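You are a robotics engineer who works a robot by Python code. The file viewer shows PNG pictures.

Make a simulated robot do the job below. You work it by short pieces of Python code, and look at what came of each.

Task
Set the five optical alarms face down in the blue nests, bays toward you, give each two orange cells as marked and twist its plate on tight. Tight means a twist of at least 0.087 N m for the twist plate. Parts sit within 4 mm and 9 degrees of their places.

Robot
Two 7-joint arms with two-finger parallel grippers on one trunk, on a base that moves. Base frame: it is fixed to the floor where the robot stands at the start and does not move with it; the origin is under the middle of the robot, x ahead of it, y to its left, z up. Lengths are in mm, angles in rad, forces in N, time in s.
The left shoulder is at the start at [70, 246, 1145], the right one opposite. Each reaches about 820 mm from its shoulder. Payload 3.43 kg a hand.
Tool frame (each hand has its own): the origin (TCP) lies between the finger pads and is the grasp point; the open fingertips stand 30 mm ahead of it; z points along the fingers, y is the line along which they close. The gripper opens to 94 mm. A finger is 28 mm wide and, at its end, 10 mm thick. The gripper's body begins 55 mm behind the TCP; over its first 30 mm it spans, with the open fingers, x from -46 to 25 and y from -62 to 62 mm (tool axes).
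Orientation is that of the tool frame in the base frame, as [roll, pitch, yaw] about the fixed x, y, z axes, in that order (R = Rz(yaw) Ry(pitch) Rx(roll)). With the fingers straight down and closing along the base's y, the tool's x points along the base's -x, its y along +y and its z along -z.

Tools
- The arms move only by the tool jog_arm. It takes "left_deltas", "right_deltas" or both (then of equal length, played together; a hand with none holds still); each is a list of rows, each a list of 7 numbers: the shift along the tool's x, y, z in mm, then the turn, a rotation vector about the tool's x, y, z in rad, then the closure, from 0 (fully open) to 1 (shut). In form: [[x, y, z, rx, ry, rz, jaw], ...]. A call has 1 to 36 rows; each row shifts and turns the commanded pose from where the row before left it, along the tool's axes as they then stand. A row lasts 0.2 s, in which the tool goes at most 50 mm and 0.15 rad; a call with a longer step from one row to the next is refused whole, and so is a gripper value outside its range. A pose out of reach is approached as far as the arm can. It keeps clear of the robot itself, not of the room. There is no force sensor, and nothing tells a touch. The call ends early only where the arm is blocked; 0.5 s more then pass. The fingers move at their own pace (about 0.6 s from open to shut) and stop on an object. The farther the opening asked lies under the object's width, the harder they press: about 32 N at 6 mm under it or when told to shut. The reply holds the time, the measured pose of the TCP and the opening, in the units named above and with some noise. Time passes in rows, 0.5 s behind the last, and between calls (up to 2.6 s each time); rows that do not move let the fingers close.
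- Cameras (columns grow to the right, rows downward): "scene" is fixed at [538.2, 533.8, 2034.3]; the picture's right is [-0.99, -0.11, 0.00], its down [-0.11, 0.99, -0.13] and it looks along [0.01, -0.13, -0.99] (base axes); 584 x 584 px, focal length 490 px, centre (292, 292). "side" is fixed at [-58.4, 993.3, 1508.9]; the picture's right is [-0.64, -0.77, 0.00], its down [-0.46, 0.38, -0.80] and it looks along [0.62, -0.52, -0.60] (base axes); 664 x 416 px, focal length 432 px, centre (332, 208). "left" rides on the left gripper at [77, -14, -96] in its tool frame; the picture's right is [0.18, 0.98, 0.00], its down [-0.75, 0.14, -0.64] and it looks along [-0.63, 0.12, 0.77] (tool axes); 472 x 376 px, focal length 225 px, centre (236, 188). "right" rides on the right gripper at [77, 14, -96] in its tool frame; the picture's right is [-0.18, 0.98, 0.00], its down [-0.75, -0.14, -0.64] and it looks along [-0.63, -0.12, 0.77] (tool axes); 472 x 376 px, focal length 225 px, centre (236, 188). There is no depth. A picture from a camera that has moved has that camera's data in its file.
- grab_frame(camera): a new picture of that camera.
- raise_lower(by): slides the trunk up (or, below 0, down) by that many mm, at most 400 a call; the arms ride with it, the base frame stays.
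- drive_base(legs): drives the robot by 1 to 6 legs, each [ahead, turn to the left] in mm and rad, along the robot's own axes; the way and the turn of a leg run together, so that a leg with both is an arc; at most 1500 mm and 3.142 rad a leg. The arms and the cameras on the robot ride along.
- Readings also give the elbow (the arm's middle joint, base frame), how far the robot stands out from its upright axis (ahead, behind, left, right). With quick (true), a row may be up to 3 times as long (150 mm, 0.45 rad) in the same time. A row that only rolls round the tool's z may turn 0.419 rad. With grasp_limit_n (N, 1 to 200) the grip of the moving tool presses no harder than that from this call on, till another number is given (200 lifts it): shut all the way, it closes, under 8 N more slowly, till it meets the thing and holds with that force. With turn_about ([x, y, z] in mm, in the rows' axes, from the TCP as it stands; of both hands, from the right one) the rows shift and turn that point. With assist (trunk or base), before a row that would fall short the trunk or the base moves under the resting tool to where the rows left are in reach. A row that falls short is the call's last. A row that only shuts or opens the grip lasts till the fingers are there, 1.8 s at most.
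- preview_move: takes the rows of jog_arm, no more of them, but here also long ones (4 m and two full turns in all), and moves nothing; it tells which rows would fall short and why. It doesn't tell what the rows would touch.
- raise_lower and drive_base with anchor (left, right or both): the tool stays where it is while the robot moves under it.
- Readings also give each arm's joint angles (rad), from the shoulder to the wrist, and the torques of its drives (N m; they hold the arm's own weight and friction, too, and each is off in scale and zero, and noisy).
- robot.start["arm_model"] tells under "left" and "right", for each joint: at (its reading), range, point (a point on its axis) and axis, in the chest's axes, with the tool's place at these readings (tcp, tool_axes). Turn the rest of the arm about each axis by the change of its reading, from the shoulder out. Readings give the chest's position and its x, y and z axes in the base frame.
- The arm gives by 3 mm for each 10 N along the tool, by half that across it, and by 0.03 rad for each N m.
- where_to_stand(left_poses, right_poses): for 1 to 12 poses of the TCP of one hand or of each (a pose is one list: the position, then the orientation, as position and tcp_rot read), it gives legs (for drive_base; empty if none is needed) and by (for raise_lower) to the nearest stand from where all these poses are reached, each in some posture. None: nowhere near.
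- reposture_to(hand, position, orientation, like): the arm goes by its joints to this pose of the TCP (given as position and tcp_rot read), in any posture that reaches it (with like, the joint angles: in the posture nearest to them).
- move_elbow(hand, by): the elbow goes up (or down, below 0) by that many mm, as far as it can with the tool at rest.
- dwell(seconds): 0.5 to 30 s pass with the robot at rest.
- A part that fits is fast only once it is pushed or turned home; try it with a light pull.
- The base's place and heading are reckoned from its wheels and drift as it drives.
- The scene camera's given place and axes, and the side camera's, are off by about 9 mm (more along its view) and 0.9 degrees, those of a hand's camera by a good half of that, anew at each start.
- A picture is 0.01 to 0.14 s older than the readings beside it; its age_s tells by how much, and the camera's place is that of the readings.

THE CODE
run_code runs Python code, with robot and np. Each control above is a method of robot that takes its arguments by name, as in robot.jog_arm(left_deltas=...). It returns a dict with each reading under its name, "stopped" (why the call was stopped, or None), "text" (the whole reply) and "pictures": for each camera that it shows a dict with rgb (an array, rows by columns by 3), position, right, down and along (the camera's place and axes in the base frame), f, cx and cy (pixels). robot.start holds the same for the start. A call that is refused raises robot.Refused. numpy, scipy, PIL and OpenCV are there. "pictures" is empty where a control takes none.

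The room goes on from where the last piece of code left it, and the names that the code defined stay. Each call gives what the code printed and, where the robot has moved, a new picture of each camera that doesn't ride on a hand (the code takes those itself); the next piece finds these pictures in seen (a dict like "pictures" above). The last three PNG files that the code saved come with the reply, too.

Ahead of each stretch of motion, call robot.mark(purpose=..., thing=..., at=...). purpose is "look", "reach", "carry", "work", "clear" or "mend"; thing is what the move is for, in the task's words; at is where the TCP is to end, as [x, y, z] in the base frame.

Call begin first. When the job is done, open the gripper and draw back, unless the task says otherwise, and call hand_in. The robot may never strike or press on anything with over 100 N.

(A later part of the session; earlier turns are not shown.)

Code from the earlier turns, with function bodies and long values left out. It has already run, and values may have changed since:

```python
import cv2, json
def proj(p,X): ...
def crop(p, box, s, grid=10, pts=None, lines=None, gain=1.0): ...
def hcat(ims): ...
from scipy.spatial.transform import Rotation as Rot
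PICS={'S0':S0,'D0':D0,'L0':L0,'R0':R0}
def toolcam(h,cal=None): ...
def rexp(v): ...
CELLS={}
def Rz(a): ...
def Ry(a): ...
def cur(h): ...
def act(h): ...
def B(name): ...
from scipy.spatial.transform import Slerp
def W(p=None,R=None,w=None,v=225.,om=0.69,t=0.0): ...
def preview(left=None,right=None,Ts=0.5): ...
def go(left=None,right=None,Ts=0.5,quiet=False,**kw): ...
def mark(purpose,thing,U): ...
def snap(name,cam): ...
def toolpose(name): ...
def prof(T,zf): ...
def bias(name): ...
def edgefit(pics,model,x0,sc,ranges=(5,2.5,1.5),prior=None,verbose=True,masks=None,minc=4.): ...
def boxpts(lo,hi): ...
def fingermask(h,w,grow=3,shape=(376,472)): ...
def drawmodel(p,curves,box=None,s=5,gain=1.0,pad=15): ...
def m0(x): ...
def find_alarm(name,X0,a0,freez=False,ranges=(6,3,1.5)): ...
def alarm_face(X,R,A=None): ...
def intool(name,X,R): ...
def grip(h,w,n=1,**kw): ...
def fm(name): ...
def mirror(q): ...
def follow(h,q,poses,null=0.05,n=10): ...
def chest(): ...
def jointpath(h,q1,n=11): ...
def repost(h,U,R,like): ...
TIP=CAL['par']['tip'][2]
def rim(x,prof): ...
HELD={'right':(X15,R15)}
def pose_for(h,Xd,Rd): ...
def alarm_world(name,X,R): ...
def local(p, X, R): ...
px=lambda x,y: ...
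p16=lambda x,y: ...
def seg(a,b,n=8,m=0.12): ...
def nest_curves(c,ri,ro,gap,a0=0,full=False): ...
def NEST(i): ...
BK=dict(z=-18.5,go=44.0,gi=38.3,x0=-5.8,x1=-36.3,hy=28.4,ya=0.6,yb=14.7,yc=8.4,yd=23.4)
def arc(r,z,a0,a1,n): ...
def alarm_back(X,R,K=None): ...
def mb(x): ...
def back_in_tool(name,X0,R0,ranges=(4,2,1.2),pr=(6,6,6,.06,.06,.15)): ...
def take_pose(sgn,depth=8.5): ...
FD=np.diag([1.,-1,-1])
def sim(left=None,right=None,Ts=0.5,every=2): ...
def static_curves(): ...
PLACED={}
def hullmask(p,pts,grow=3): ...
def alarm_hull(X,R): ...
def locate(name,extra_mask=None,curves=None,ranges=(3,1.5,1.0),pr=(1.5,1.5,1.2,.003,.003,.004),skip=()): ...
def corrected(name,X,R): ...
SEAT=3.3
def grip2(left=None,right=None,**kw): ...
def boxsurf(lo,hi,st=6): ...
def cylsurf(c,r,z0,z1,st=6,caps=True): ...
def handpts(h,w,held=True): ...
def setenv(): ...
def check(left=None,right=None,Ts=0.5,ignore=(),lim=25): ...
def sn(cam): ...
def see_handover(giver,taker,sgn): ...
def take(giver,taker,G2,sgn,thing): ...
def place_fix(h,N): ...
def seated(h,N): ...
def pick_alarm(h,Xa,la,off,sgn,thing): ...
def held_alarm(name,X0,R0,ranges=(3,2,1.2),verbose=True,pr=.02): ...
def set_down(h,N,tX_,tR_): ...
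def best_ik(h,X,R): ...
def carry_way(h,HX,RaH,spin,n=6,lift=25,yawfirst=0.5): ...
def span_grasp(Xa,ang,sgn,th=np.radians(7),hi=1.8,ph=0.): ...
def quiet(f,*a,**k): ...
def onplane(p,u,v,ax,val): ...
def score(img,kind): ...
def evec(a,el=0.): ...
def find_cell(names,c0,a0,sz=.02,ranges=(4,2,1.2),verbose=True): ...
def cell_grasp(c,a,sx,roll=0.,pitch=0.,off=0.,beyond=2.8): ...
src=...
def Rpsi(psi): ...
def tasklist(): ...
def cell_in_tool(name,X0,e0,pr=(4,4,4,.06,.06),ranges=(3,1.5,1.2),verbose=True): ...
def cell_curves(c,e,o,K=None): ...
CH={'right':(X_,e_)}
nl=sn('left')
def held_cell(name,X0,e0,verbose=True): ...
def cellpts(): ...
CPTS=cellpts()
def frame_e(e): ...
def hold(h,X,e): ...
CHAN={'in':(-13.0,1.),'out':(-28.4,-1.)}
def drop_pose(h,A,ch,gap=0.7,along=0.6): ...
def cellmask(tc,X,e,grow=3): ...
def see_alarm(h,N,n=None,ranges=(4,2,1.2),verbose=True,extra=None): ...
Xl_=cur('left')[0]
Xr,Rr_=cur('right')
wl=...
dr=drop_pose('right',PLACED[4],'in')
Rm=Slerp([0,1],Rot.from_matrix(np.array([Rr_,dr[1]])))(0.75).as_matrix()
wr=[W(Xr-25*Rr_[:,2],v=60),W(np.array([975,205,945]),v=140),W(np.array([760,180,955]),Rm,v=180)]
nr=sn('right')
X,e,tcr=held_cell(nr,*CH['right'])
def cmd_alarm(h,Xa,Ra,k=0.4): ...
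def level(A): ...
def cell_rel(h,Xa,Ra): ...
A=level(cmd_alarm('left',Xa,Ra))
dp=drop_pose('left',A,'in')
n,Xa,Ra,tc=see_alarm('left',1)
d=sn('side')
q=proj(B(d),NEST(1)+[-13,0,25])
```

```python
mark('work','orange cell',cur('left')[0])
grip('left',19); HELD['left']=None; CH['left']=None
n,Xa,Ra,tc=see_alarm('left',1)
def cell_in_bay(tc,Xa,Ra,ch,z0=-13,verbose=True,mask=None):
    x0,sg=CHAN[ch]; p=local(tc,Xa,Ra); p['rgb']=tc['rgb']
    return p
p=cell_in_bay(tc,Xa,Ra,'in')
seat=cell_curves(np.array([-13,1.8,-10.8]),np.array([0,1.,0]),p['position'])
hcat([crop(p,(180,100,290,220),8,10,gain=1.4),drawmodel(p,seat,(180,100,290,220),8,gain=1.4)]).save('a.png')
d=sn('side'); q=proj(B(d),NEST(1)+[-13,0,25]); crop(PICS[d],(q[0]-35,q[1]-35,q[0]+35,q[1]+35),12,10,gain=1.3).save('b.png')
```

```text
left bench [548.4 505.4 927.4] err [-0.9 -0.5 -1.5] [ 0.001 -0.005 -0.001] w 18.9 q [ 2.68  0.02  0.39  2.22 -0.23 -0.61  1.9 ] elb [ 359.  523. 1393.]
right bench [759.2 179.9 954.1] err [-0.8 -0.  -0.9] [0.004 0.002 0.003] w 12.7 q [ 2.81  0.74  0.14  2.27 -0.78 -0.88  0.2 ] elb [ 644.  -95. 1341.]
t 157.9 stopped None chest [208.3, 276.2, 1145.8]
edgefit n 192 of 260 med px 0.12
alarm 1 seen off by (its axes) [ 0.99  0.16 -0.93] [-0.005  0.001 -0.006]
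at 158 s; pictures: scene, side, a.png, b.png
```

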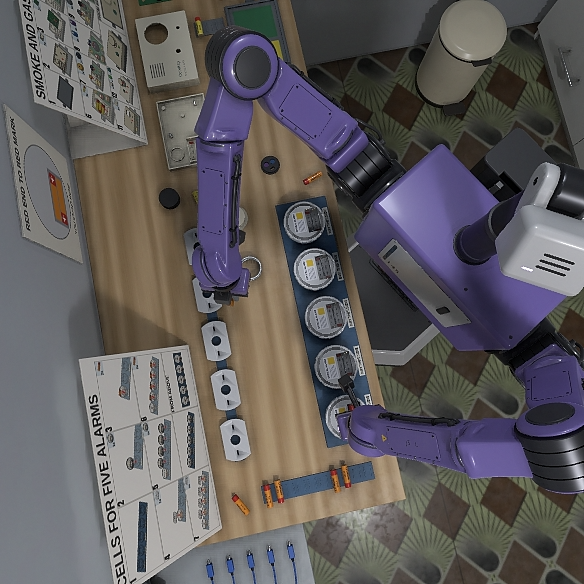

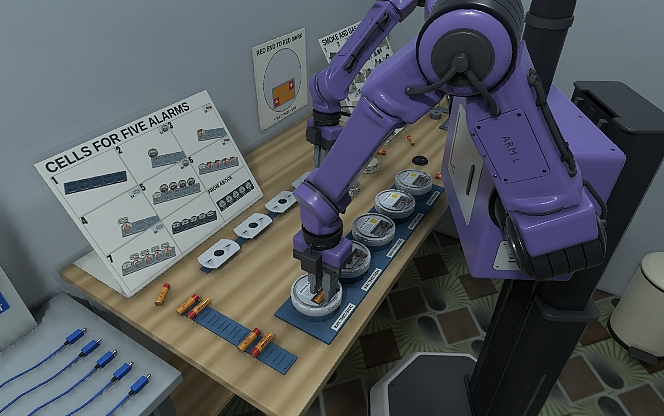

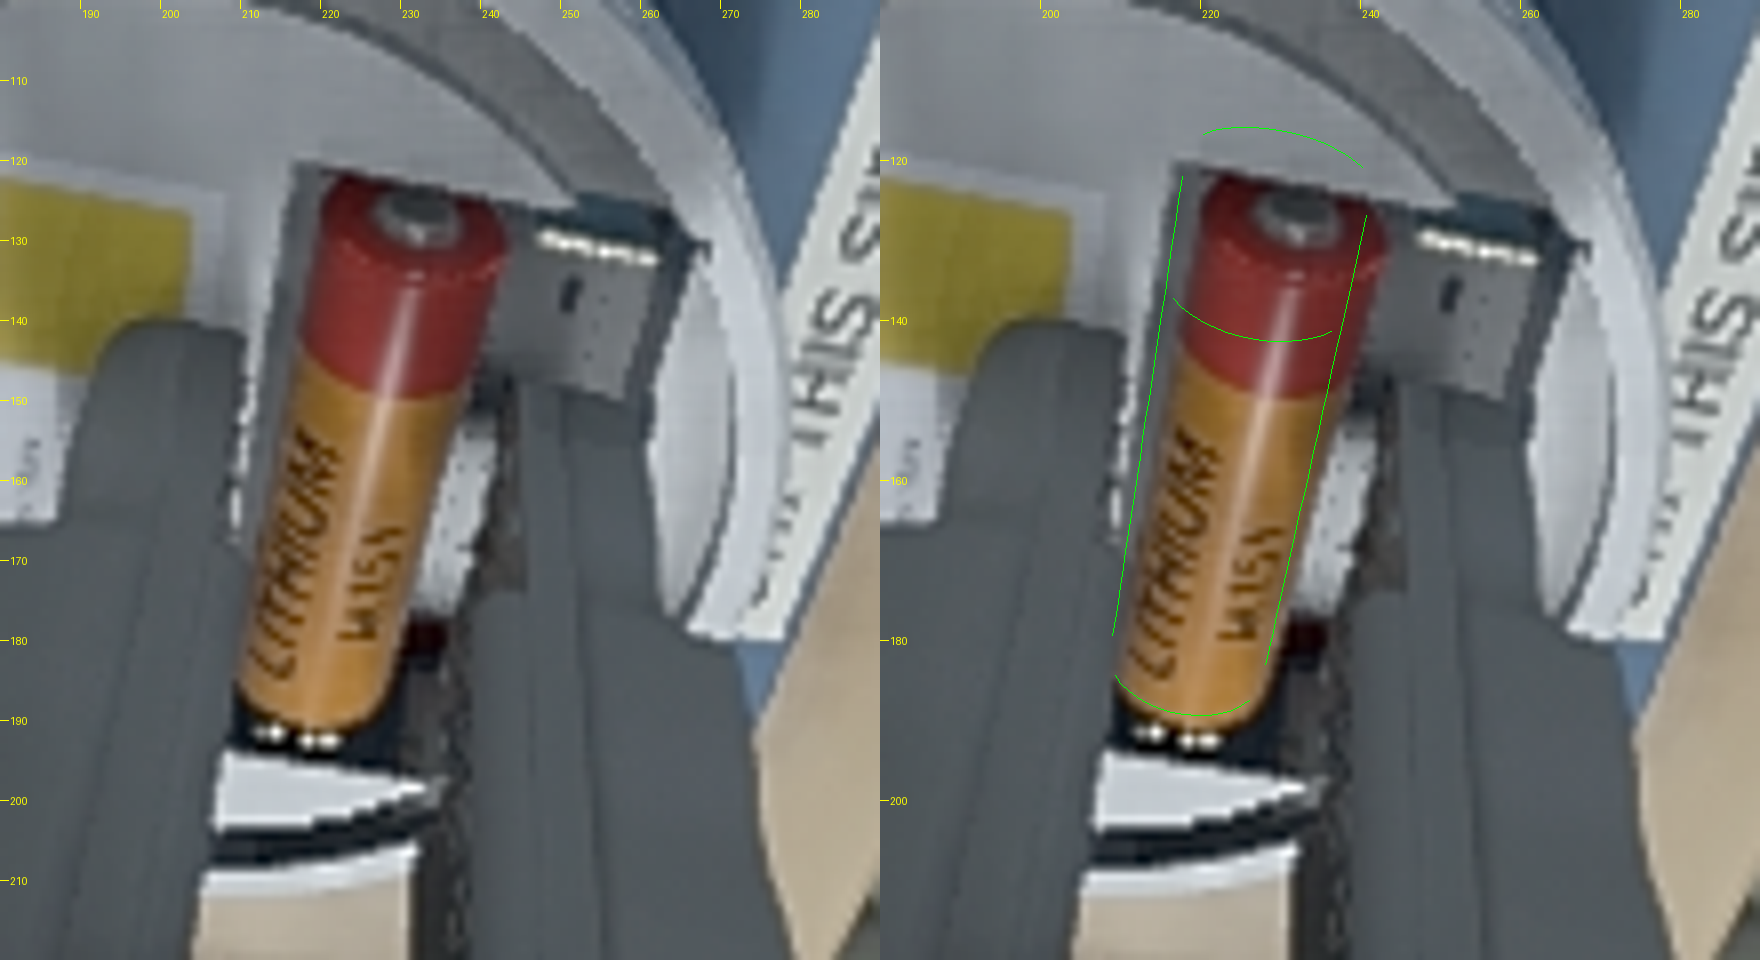

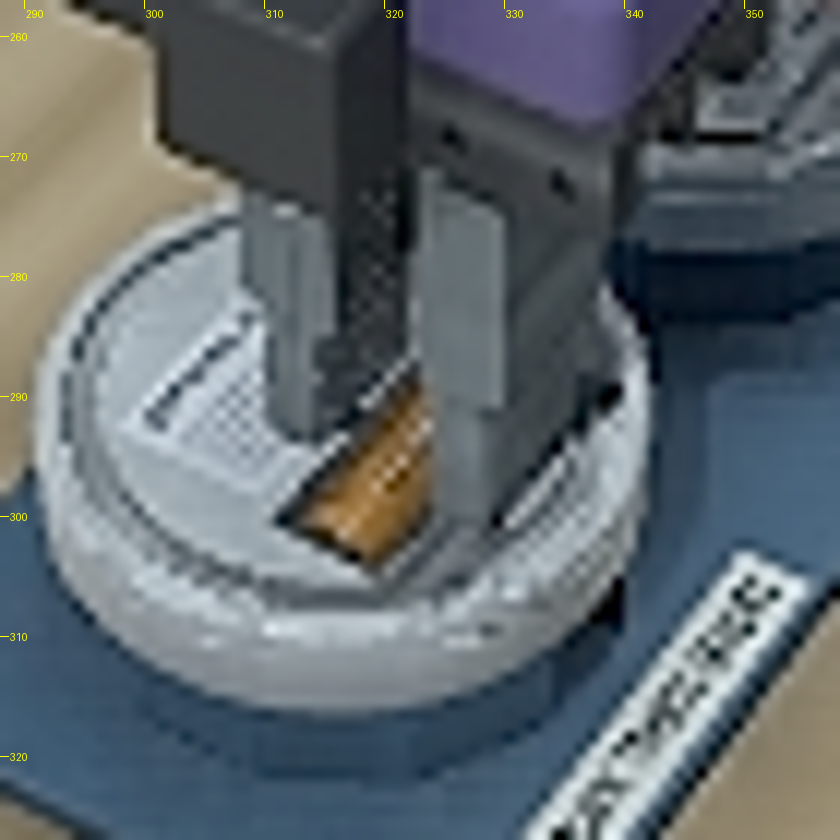

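```python
def fit_bay_cell(ps,ch,x0,masks=None,pr=(2,4,4,.05,.2),ranges=(4,2,1.2),verbose=True):
    xc,sg=CHAN[ch]; ee=lambda y:np.array([y[3],sg*np.sqrt(1-y[3]**2-y[4]**2),y[4]])
    def model(y):
        out=[]
        for i,p in enumerate(ps):
            cs=cell_curves(y[:3],ee(y),p['position'])
            for j,cv in enumerate(cs):
                pts=cv[0]; d=p['position']-pts; t=(BK['z']-pts[:,2])/d[:,2]; hit=pts+d*t[:,None]
                out.append(cv+((i,),))
        return out
    y=edgefit(ps,model,x0,[1,1,1,.02,.02],masks=masks,ranges=ranges,prior=np.array(pr),verbose=verbose); return y[:3],ee(y)
c_,e_=fit_bay_cell([p],'in',[-14,1,-15.5,0,-.15],[fm(n)]); print(np.round(c_,2),np.round(e_,3),'ends',np.round(c_+25*e_,1),np.round(c_-24.7*e_,1))
drawmodel(p,cell_curves(c_,e_,p['position']),(180,100,290,220),8,gain=1.4).save('a.png')
print(p['position'])
```

```text
edgefit n 79 of 90 med px 0.17
[-14.18  -1.1  -11.95] [-0.025  0.997 -0.07 ] ends [-14.8  23.8 -13.7] [-13.6 -25.7 -10.2]
[  -6.96858363   82.50278346 -138.71111988]
at 158 s; pictures: a.png
```

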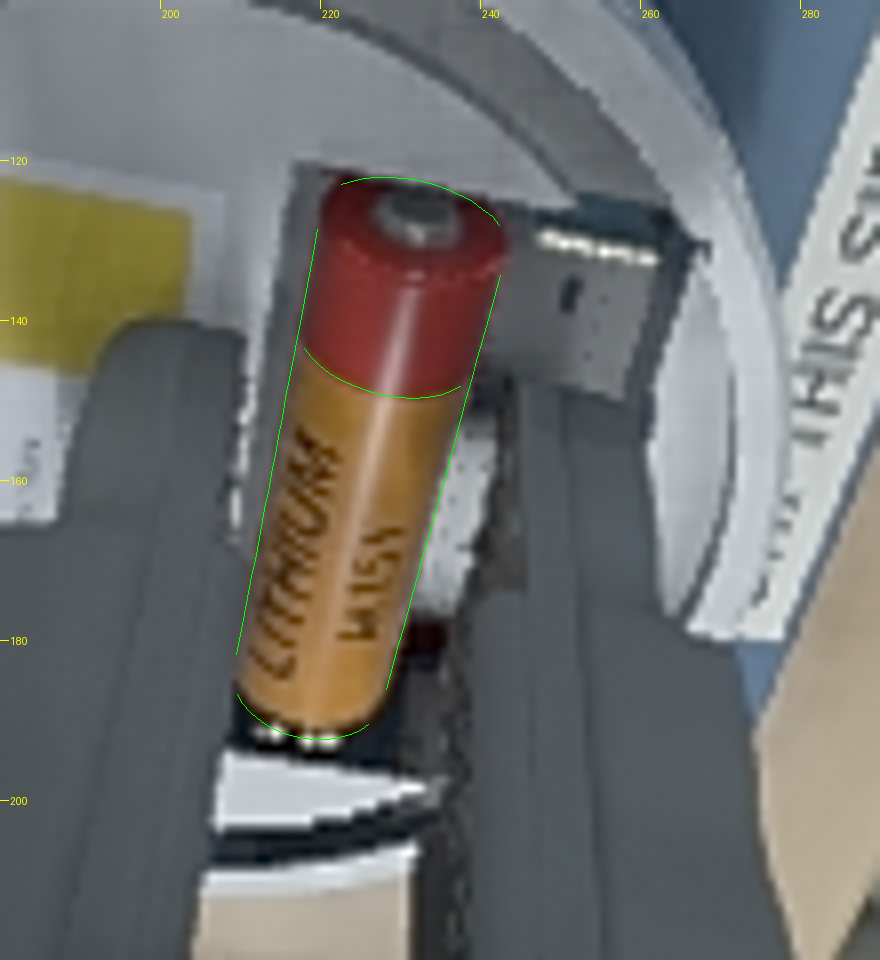

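```python
def side_local(name,N,mask=None):
    q=B(name); X0,R0=PLACED[N]
    x=edgefit([q],lambda x:alarm_back(X0+R0@x[:3],R0),[0,0,0],[1,1,1],masks=[mask],ranges=(2,1,1),prior=np.array([3,3,.3])); print(np.round(x,2))
    return local(q,X0+R0@x,R0)
m=np.zeros((416,664),np.uint8); cv2.fillPoly(m,[np.array([[308,260],[308,294],[316,295],[322,286],[324,302],[329,302],[340,288],[340,260]])],1)
ps_=side_local(d,1,m>0)
ims=[]
for cc,ee in[(c_,e_),(np.array([-14,1.2,-15.5]),np.array([-.025,.997,-.075])),(np.array([-14,1.8,-10.8]),np.array([0,1.,0]))]:
    ims.append(crop(ps_,(300,278,340,312),15,10,gain=1.3,lines=[proj(ps_,cv[0]) for cv in cell_curves(cc,ee,ps_['position'])]+[(proj(ps_,cv[0]),(255,0,255)) for cv in alarm_back(np.zeros(3),np.eye(3))[2:5]]))
hcat(ims).save('a.png')
print(ps_['position'])
```

```text
edgefit n 118 of 260 med px 0.2
[ 1.67 -0.64 -0.06]
[-326.05913223 -465.24502195 -634.77874   ]
at 158 s; pictures: a.png
```

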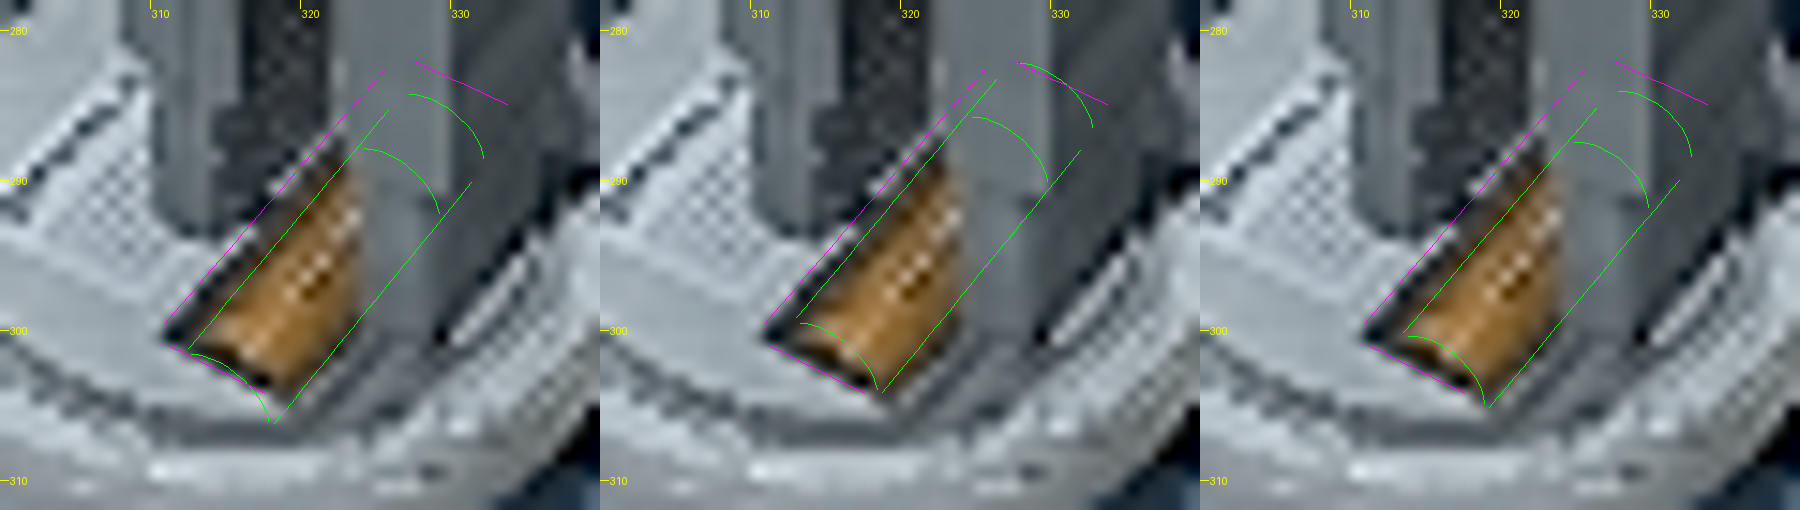

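```python
A=level(cmd_alarm('left',Xa,Ra,0.4))
def press_pose(h,A,x,y,ztip):
    R=cur(h)[1]; sx=np.sign((A[1].T@R[:,0])[1]); Rt=np.stack([[0,sx,0],np.cross([0,0,1.],[0,sx,0]),[0,0,1.]],1)
    return A[0]+A[1]@np.array([x,y,ztip-TIP]),A[1]@Rt
up_=press_pose('left',A,-16.5,3,BK['z']-8); dn_=press_pose('left',A,-16.5,3,BK['z']+4)
mark('work','orange cell',dn_[0])
go([W(cur('left')[0]+[0,0,7],v=35),W(*up_,0,t=0.35),W(dn_[0],v=22)],Ts=0.2)
n,Xa,Ra,tc=see_alarm('left',1); print('tips in alarm frame',np.round(Ra.T@(np.array([0,0,TIP])-Xa),2))
p=local(tc,Xa,Ra)
hcat([crop(p,(180,100,290,220),8,10,gain=1.4),drawmodel(p,cell_curves(c_,e_,p['position']),(180,100,290,220),8,gain=1.4)]).save('a.png')
```

```text
left bench [544.7 503.1 925.7] err [-1.5 -0.1  1.7] [ 0.004 -0.009  0.003] w 0.0 q [ 2.69  0.01  0.39  2.24 -0.23 -0.58  1.89] elb [ 356.  520. 1393.]
right bench [758.8 179.7 954.4] err [-1.2 -0.3 -0.6] [0.006 0.002 0.003] w 12.7 q [ 2.81  0.74  0.14  2.27 -0.78 -0.88  0.2 ] elb [ 644.  -95. 1341.]
t 159.6 stopped None chest [208.0, 275.7, 1146.0]
edgefit n 194 of 260 med px 0.1
alarm 1 seen off by (its axes) [ 0.96 -0.12 -1.29] [-0.001 -0.001 -0.001]
tips in alarm frame [-17.11   3.63 -16.75]
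at 160 s; pictures: scene, side, a.png
```

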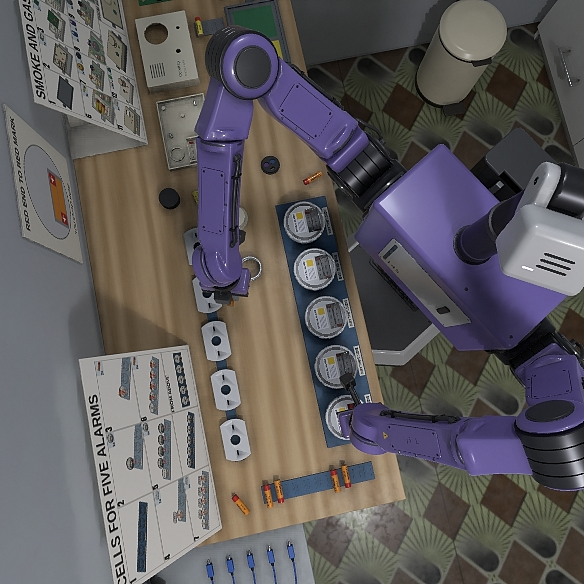

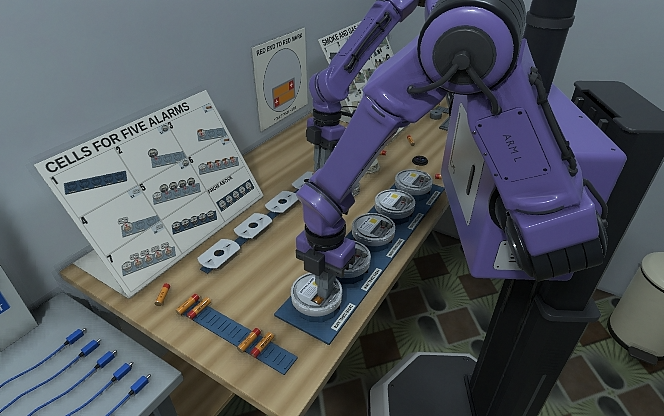

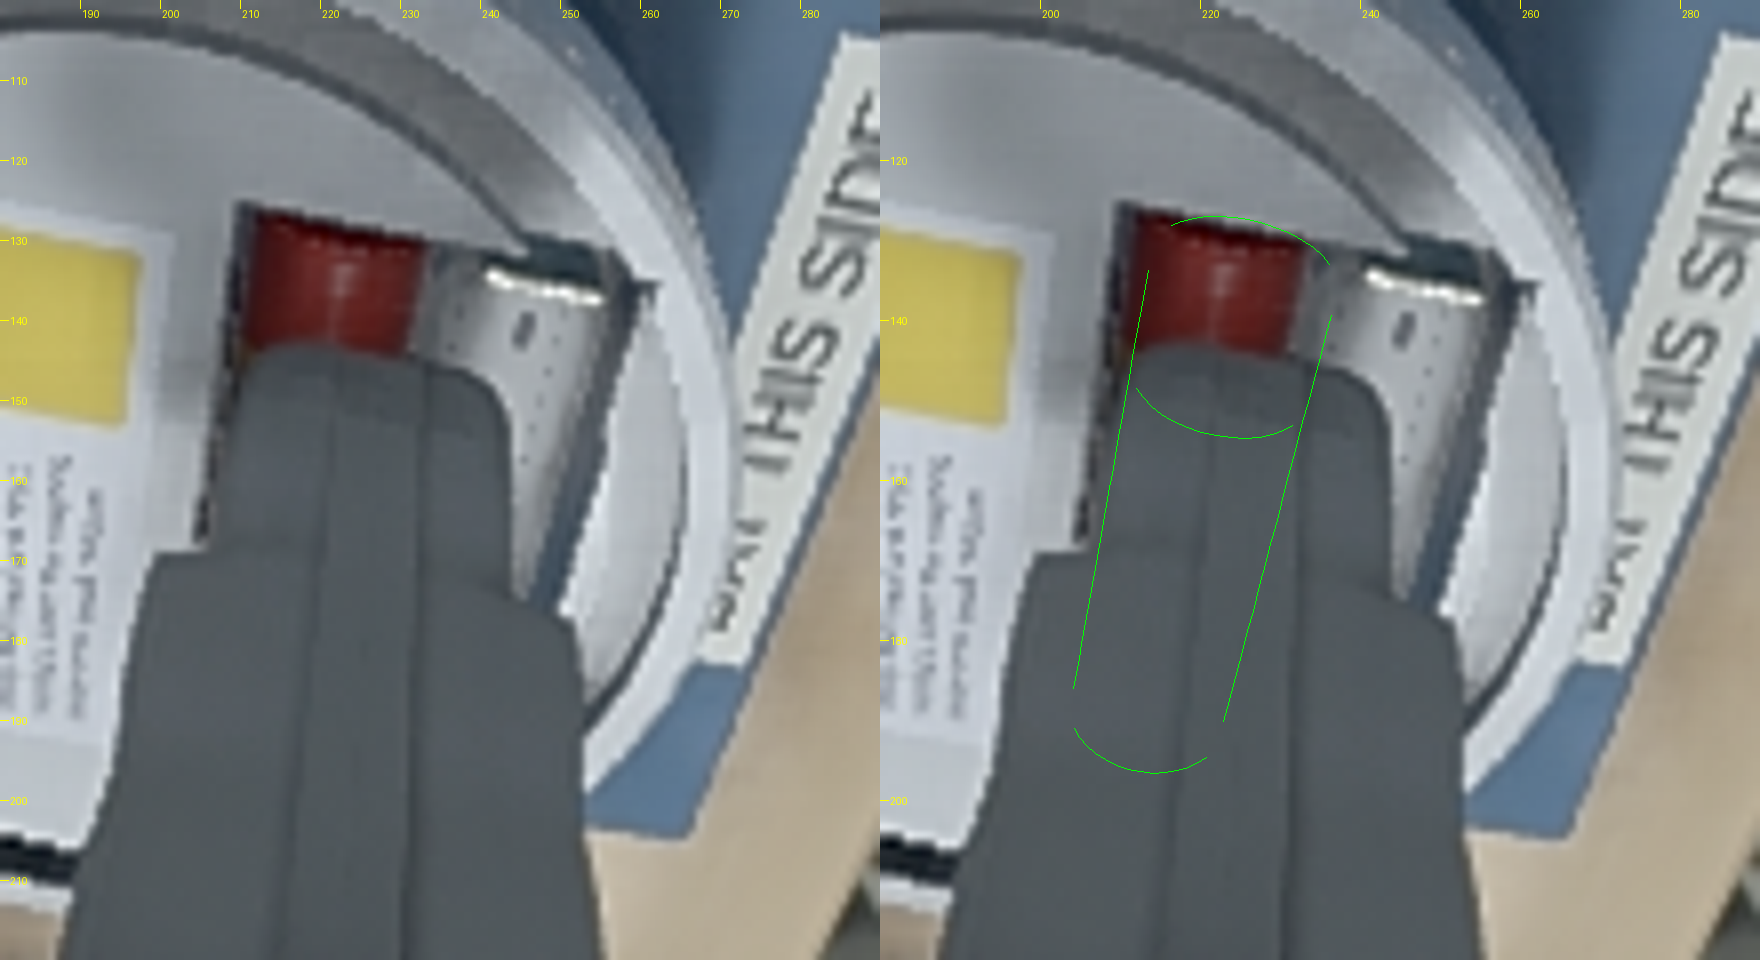

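```python
src=src.replace("            if prior is not None: r.append((y-np.array(x0))/prior)","            r=[np.sign(a)*np.sqrt(np.log1p(a*a)) for a in r]\n            if prior is not None: r.append((y-np.array(x0))/prior)").replace("loss='cauchy',f_scale=1.0","loss='linear'")
exec(src)
PLACED[1]=(NEST(1)+[0.9,0,SEAT],FD)
for k in('r2','r3','r4','r5'): CELLS[k]=(np.r_[CELLS[k][0][:2],860.3],np.sign(CELLS[k][1])*np.pi/2)
def Ri(h): return cur(h)[1]
g,R=cell_grasp(*CELLS['r2'],-1); Xl_=cur('left')[0]
wl=[W(np.r_[Xl_[:2],943],v=60),W(np.array([g[0]-12,g[1]-45,943]),R,17,v=180),W(g+[0,0,20],v=120)]
check(wl)
mark('reach','orange cell',g)
go(wl,Ts=0.4)
nl=sn('left'); x=find_cell(nl,*CELLS['r2'],ranges=(4,2,1.2)); x3=find_cell(nl,*CELLS['r3'],ranges=(4,2,1.2)); print(x,x3,bias(nl))
p=B(nl); drawmodel(p,cell_curves(x[:3],evec(x[3]),p['position'])+cell_curves(x3[:3],evec(x3[3]),p['position']),(150,80,290,210),7,gain=1.2).save('a.png')
d=sn('side'); s=sn('scene'); q=proj(B(d),NEST(1)+[-13,0,25]); q2=proj(B(s),NEST(1)+[-13,0,25]); hcat([crop(PICS[d],(q[0]-35,q[1]-35,q[0]+35,q[1]+35),12,10,gain=1.3),crop(PICS[s],(q2[0]-35,q2[1]-35,q2[0]+35,q2[1]+35),12,10,gain=1.3)]).save('b.png')
```

```text
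rows 10 
  l-nest1: 0:21 
  l-placed1: 0:1 1:5 2:12 3:16 4:16 5:22
left bench [592.3 639.4 904.7] err [-0.3  1.2 -2. ] [-0.    -0.004  0.005] w 16.8 q [ 2.45  0.21  0.19  1.88 -0.29 -0.75  1.66] elb [ 370.  603. 1347.]
right bench [759.3 179.9 954.2] err [-0.7 -0.1 -0.8] [0.004 0.002 0.003] w 12.7 q [ 2.81  0.74  0.14  2.27 -0.78 -0.88  0.2 ] elb [ 644.  -95. 1341.]
t 162.0 stopped None chest [208.4, 276.3, 1145.5]
edgefit n 71 of 90 med px 0.19
edgefit n 49 of 90 med px 0.17
[594.15429702 638.69052143 860.2976836    1.56320192] [619.79756027 642.72978502 860.29977471  -1.5580623 ] [ 0.76431352  0.78712425 -2.65649568]
at 162 s; pictures: scene, side, a.png, b.png
```

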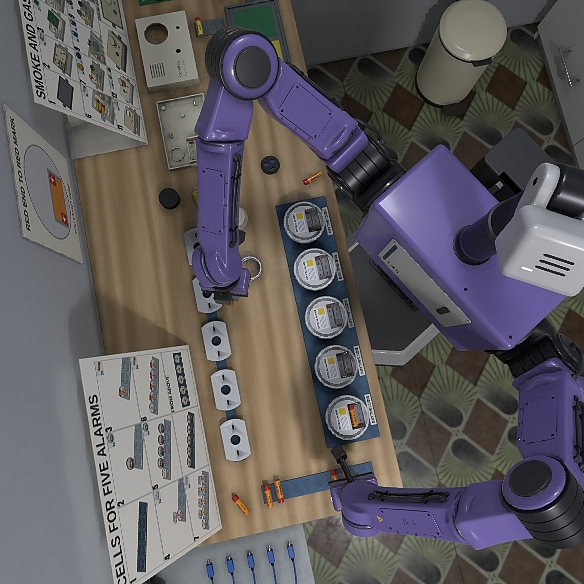

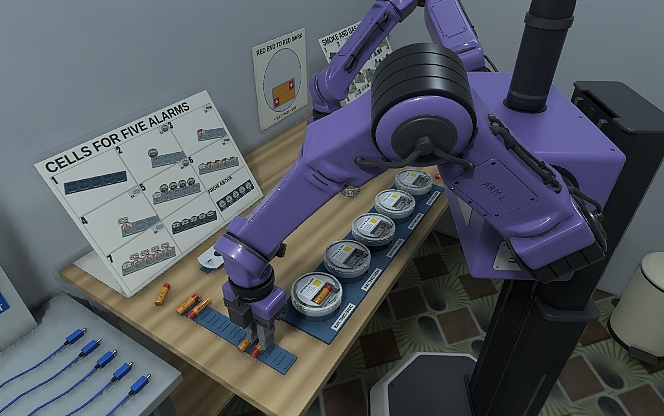

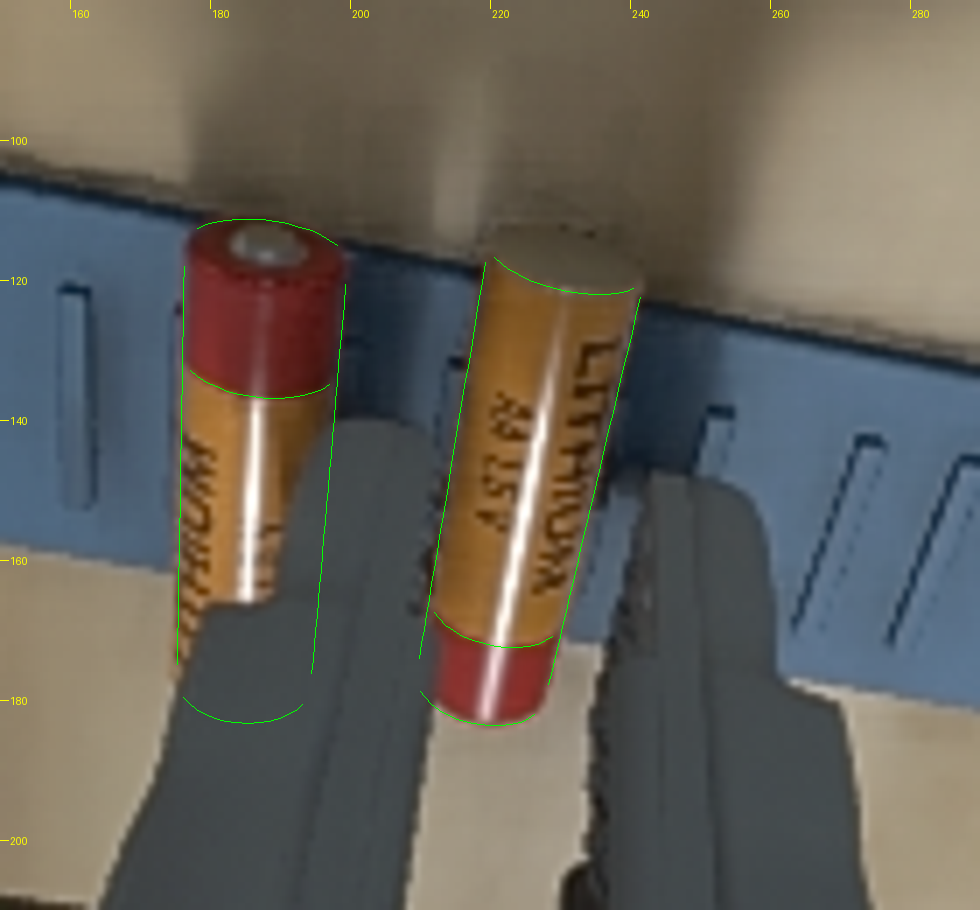

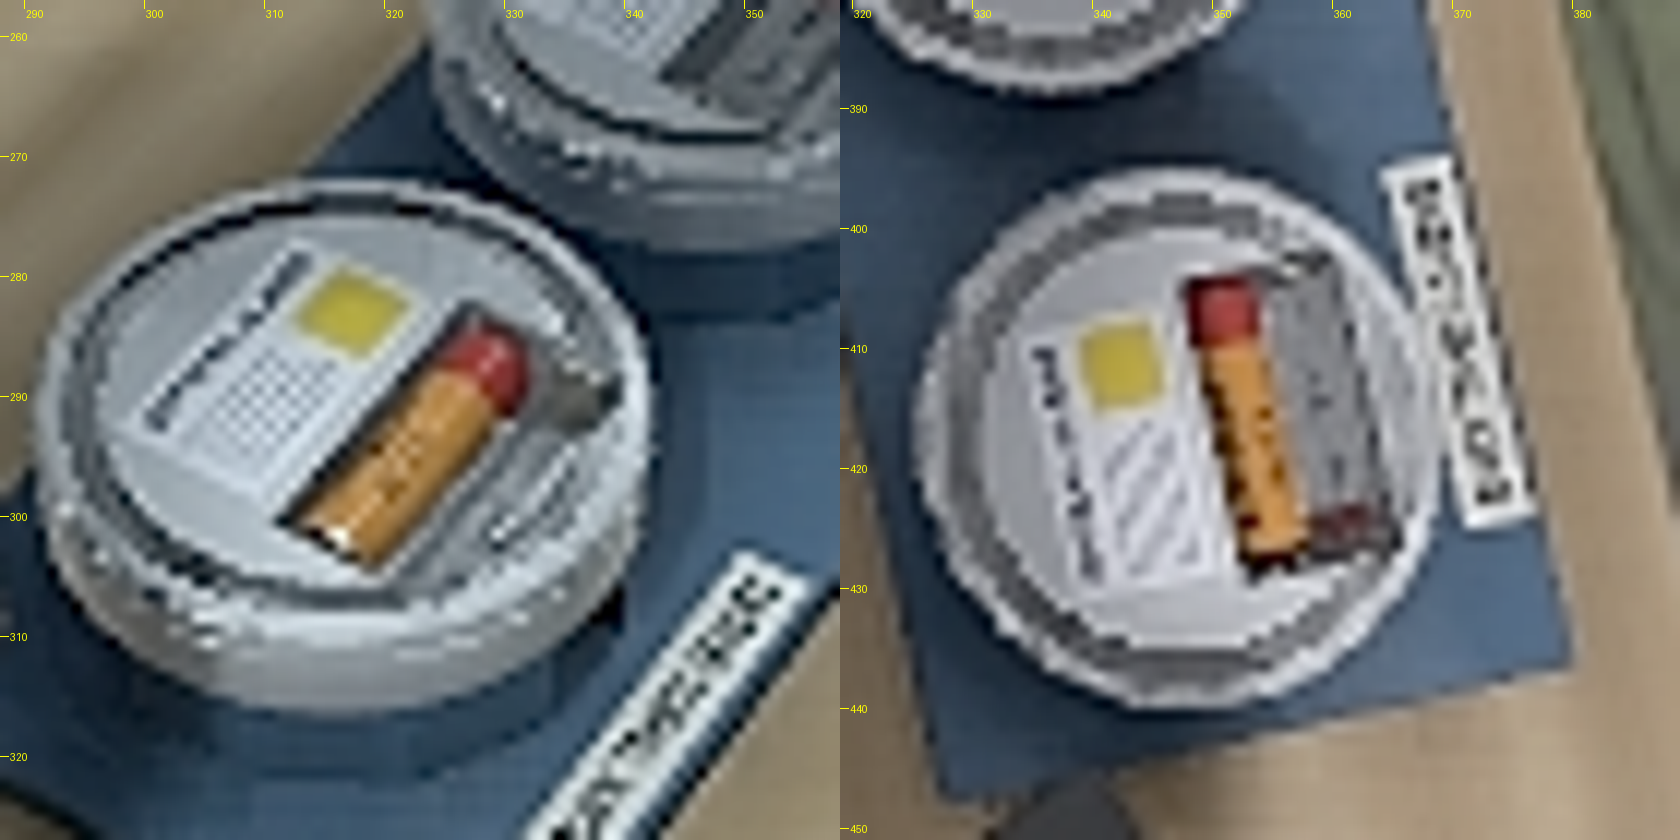

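```python
def descend_cell(h,key,sx,w=None,shift=(0,0,0),roll=0.,rack=False,dz=0.,other=None):
    n=sn(h); c,a=CELLS[key]; x=find_cell(n,c,a,ranges=(4,2,1.2)); a=a if rack else x[3]; CELLS[key]=(x[:3],a)
    g,R=cell_grasp(x[:3],a,sx,roll); e=act(h)[0]-cur(h)[0]; gc=g+(0.4*e-bias(n))*[1,1,0]+np.array(shift,float)+[0,0,dz]
    print('found',np.round(x[:3]-c,1),round(np.degrees(x[3]),1),'move',np.round(gc-cur(h)[0],1))
    mark('reach','orange cell',gc)
    go(**{h:[W(gc+[0,0,11],R,w,v=50),W(gc,v=32)]},**(other or {}),Ts=0.25)
    n=sn(h); x=find_cell(n,x[:3],a,ranges=(3,1.5,1.2)); Xe,Re=intool(n,x[:3],Rz(x[3])); print('cell in tool',np.round(Xe,2),np.round(Re[:,0],3))
    p=B(n); drawmodel(p,cell_curves(x[:3],evec(x[3]),p['position']),(170,100,300,220),7,gain=1.3).save('a.png')
    return Xe,Re[:,0]
def close_cell(h,Xe,e):
    assert abs(Xe[1])<3.5 and 22.5<Xe[2]<28.2
    r=grip(h,5); assert 11.5<r[h+'_grip_width']<15
    n=sn(h); X,e,tc=held_cell(n,Xe,e); print('held',np.round(X,2),np.round(e,3)); hold(h,X,e)
    drawmodel(tc,cell_curves(X,e,tc['position']),(170,100,300,220),7,gain=1.3).save('b.png')
Xe,e_=descend_cell('left','r2',-1,shift=(-0.4,0,0),rack=True,dz=0.8)
```

```text
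edgefit n 71 of 90 med px 0.2
found [ 1.5  0.5 -0. ] 89.5 move [  0.2   0.2 -19.2]
left bench [591.7 640.1 885.7] err [-1.1  1.6 -1.8] [ 0.002 -0.004  0.005] w 16.8 q [ 2.4   0.2   0.18  1.87 -0.3  -0.7   1.66] elb [ 386.  605. 1338.]
right bench [759.2 180.  954.2] err [-0.8  0.1 -0.8] [0.004 0.002 0.003] w 12.7 q [ 2.81  0.74  0.14  2.27 -0.78 -0.88  0.2 ] elb [ 644.  -95. 1341.]
t 163.2 stopped None chest [208.4, 276.4, 1145.5]
edgefit n 50 of 90 med px 0.23
cell in tool [ 0.12  1.02 26.21] [-1.    -0.003  0.001]
at 163 s; pictures: scene, side, a.png
```

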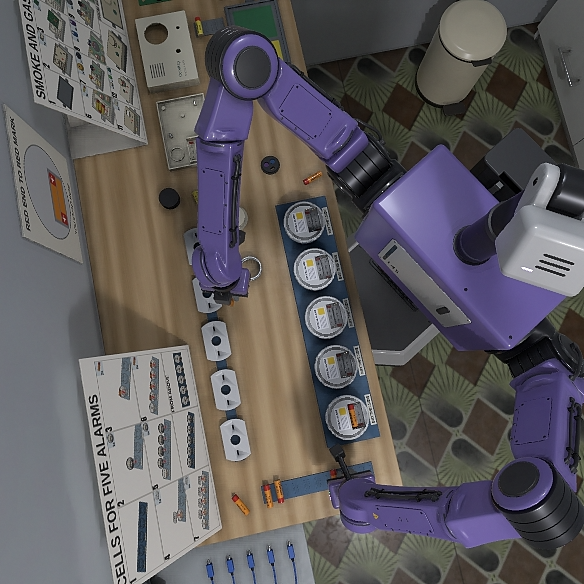

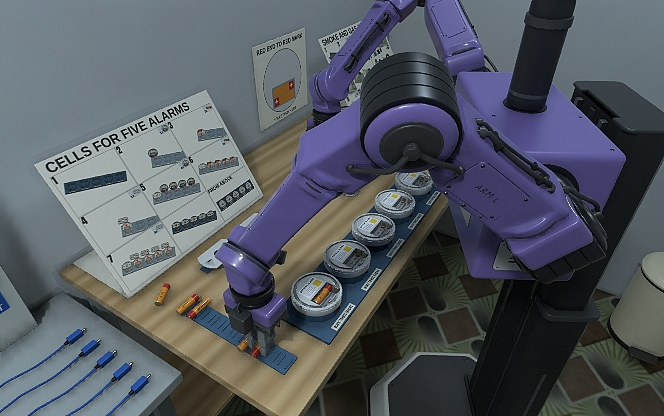

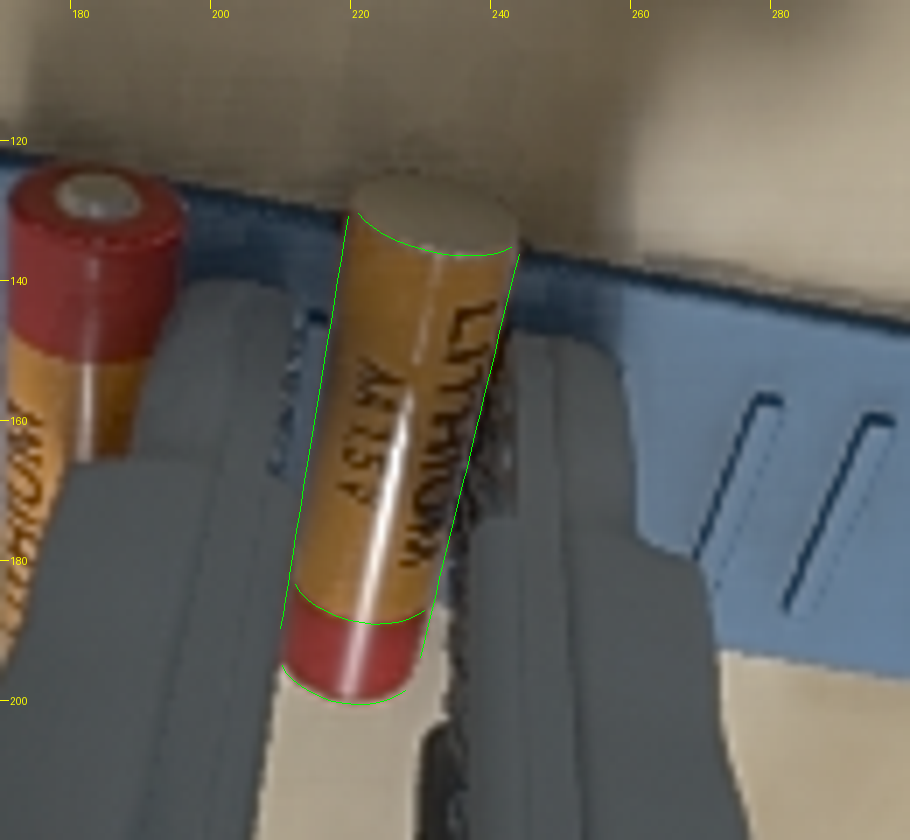

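```python
close_cell('left',Xe,np.array([-1.,0,0]))
def carry_cell_way(h,N,ch,lift=22):
    dp=drop_pose(h,PLACED[N],ch); X0,R0=cur(h); d=(dp[0]-X0)*[1,1,0]; L=np.linalg.norm(d); d/=L; zt=dp[0][2]+21
    return dp,[W(X0+[0,0,lift],v=70),W(np.r_[(X0+d*min(30,L/4))[:2],zt],v=150),W(dp[0]-d*12+[0,0,20],dp[1],v=190),W(dp[0]+[0,0,13],v=60)]
dp,wl=carry_cell_way('left',1,'out'); check(wl)
mark('carry','orange cell',dp[0])
go(wl,Ts=0.4)
n=sn('left'); X,e,tc=held_cell(n,*CH['left']); print('slip',np.round(X-CH['left'][0],2))
n,Xa,Ra,tc=see_alarm('left',1,n)
drawmodel(tc,alarm_back(Xa,Ra)+cell_curves(*CH['left'],tc['position']),(110,70,290,240),6,gain=1.3).save('a.png')
```

```text
left bench [592.1 638.5 886.5] err [-0.8  0.1 -1. ] [ 0.002 -0.004 -0.005] w 13.0 q [ 2.4   0.2   0.19  1.87 -0.31 -0.7   1.65] elb [ 381.  603. 1336.]
right bench [759.2 180.  954.1] err [-0.8  0.1 -0.9] [0.004 0.002 0.003] w 12.7 q [ 2.81  0.74  0.14  2.27 -0.78 -0.88  0.2 ] elb [ 644.  -95. 1341.]
t 163.8 stopped None chest [208.4, 276.3, 1145.4]
edgefit n 45 of 44 med px 0.18
held [-0.52  0.33 26.26] [-1.     0.     0.001]
rows 10 
  l-table: 0:6 1:14 
  l-placed1: 4:22 5:17 6:16 7:14 8:11 9:10
left bench [533.3 505.6 938.6] err [-1.6 -0.3 -1.3] [ 0.001 -0.004 -0.005] w 13.0 q [ 2.74  0.05  0.39  2.28 -0.23 -0.62  1.89] elb [ 335.  525. 1406.]
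right bench [759.2 180.  954.2] err [-0.8  0.1 -0.8] [0.004 0.002 0.003] w 12.7 q [ 2.81  0.74  0.14  2.27 -0.78 -0.88  0.2 ] elb [ 644.  -95. 1341.]
t 166.5 stopped None chest [208.4, 276.3, 1145.5]
edgefit n 45 of 44 med px 0.18
slip [ 0.07 -0.09  0.  ]
edgefit n 207 of 260 med px 0.12
alarm 1 seen off by (its axes) [ 0.09 -0.29 -0.86] [-0.    -0.001 -0.002]
at 166 s; pictures: scene, side, b.png, a.png
```

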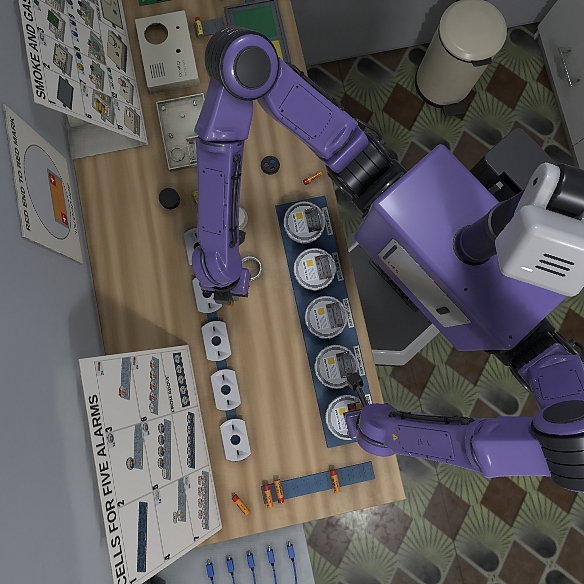

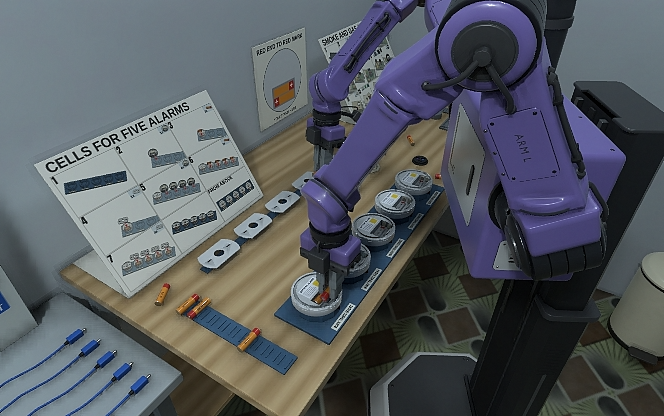

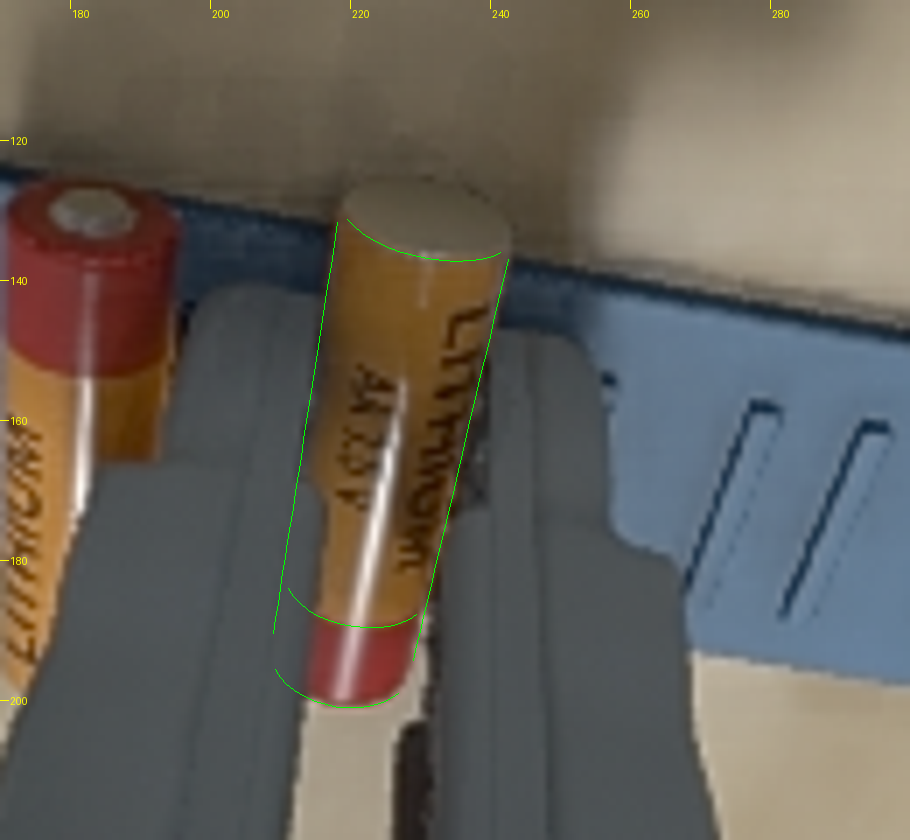

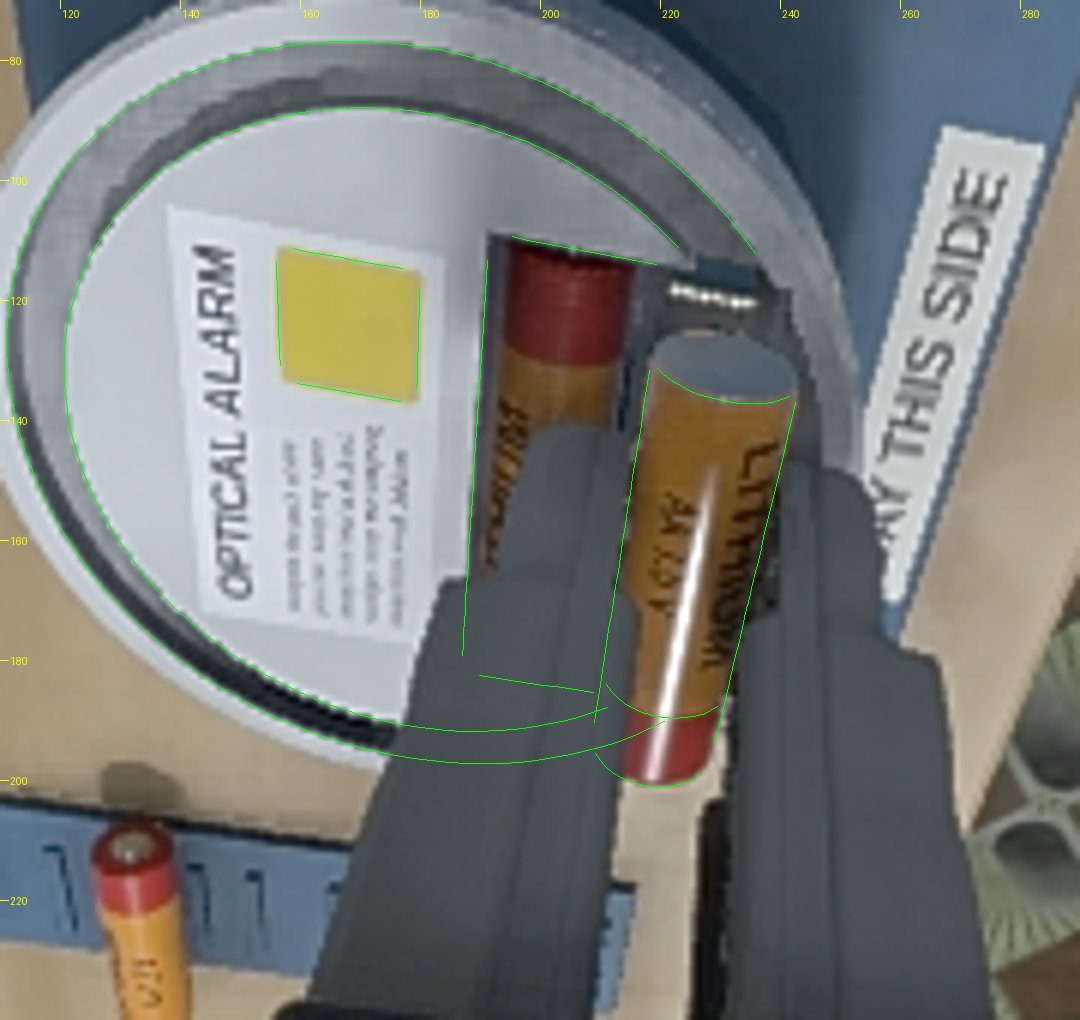

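```python
def band_y(tc,Xa,Ra,ch,z=-10.,mask=None,y0=1.0):
    """place of a cell's band along its channel, if it lay at the seat's depth"""
    x0,sg=CHAN[ch]; p=local(tc,Xa,Ra); p['rgb']=tc['rgb']
    y=edgefit([p],lambda y:[cell_curves(np.array([x0,sg*y[0],z]),np.array([0,sg,0.]),p['position'])[2]],[y0],[1],masks=[mask],ranges=(7,2,1.2),verbose=False); return round(y[0],2)
print('first cell band',band_y(tc,Xa,Ra,'in'))
def lower_cell(h,N,ch,Xa,Ra,along=0.4,gap=1.0):
    A=level(cmd_alarm(h,Xa,Ra)); dp=drop_pose(h,A,ch,gap=gap,along=along); 
    go(**{h:[W(dp[0]+[0,0,5],dp[1],v=35),W(dp[0],v=20)]},Ts=0.25)
    n,Xa,Ra,tc=see_alarm(h,N); c,e,zt=cell_rel(h,Xa,Ra); print('cell in alarm frame',np.round(c,2),np.round(e,3),'tips z',round(zt,2))
    drawmodel(tc,alarm_back(Xa,Ra),(110,70,350,240),5,gain=1.3).save('a.png')
    return c,zt
def release_cell(h,N,ch,c,zt):
    x0,sg=CHAN[ch]; assert abs(c[0]-x0)<1.6 and -1.8<c[1]*sg<1.9 and zt>-21.8
    mark('work','orange cell',cur(h)[0]); grip(h,19); HELD[h]=None; CH[h]=None
    n,Xa,Ra,tc=see_alarm(h,N); p=local(tc,Xa,Ra); p['rgb']=tc['rgb']
    print('band',band_y(tc,Xa,Ra,ch,mask=fm(n)))
    drawmodel(p,cell_curves(np.array([x0,sg*1.,-10]),np.array([0,sg,0.]),p['position']),(175,100,300,220),8,gain=1.4).save('b.png')
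    return Xa,Ra
c_,zt=lower_cell('left',1,'out',Xa,Ra)
Xa,Ra=release_cell('left',1,'out',c_,zt)
```

```text
first cell band 1.38
left bench [536.  507.1 928.3] err [ 0.6  0.  -1. ] [-0.001 -0.004 -0.001] w 13.0 q [ 2.71  0.03  0.37  2.27 -0.24 -0.58  1.88] elb [ 351.  523. 1397.]
right bench [759.3 179.9 954.2] err [-0.7 -0.1 -0.8] [0.006 0.002 0.003] w 12.7 q [ 2.81  0.74  0.14  2.27 -0.78 -0.88  0.2 ] elb [ 644.  -95. 1341.]
t 167.6 stopped None chest [208.4, 276.2, 1145.5]
edgefit n 202 of 260 med px 0.13
alarm 1 seen off by (its axes) [ 0.72 -0.04 -1.32] [-0.001 -0.001 -0.001]
cell in alarm frame [-27.38  -1.43 -21.65] [-0.003 -1.    -0.   ] tips z -18.75
left bench [533.9 506.9 927.9] err [-1.4 -0.2 -1.4] [-0.001 -0.004 -0.001] w 18.9 q [ 2.71  0.04  0.37  2.27 -0.24 -0.58  1.88] elb [ 351.  523. 1397.]
right bench [759.2 179.8 954.1] err [-0.8 -0.2 -0.9] [0.004 0.002 0.003] w 12.7 q [ 2.81  0.74  0.14  2.27 -0.78 -0.88  0.2 ] elb [ 644.  -95. 1341.]
t 168.4 stopped None chest [208.5, 276.2, 1145.5]
edgefit n 200 of 260 med px 0.15
alarm 1 seen off by (its axes) [-0.6   1.29 -0.95] [-0.004  0.001  0.037]
band -1.56
at 168 s; pictures: scene, side, a.png, b.png
```

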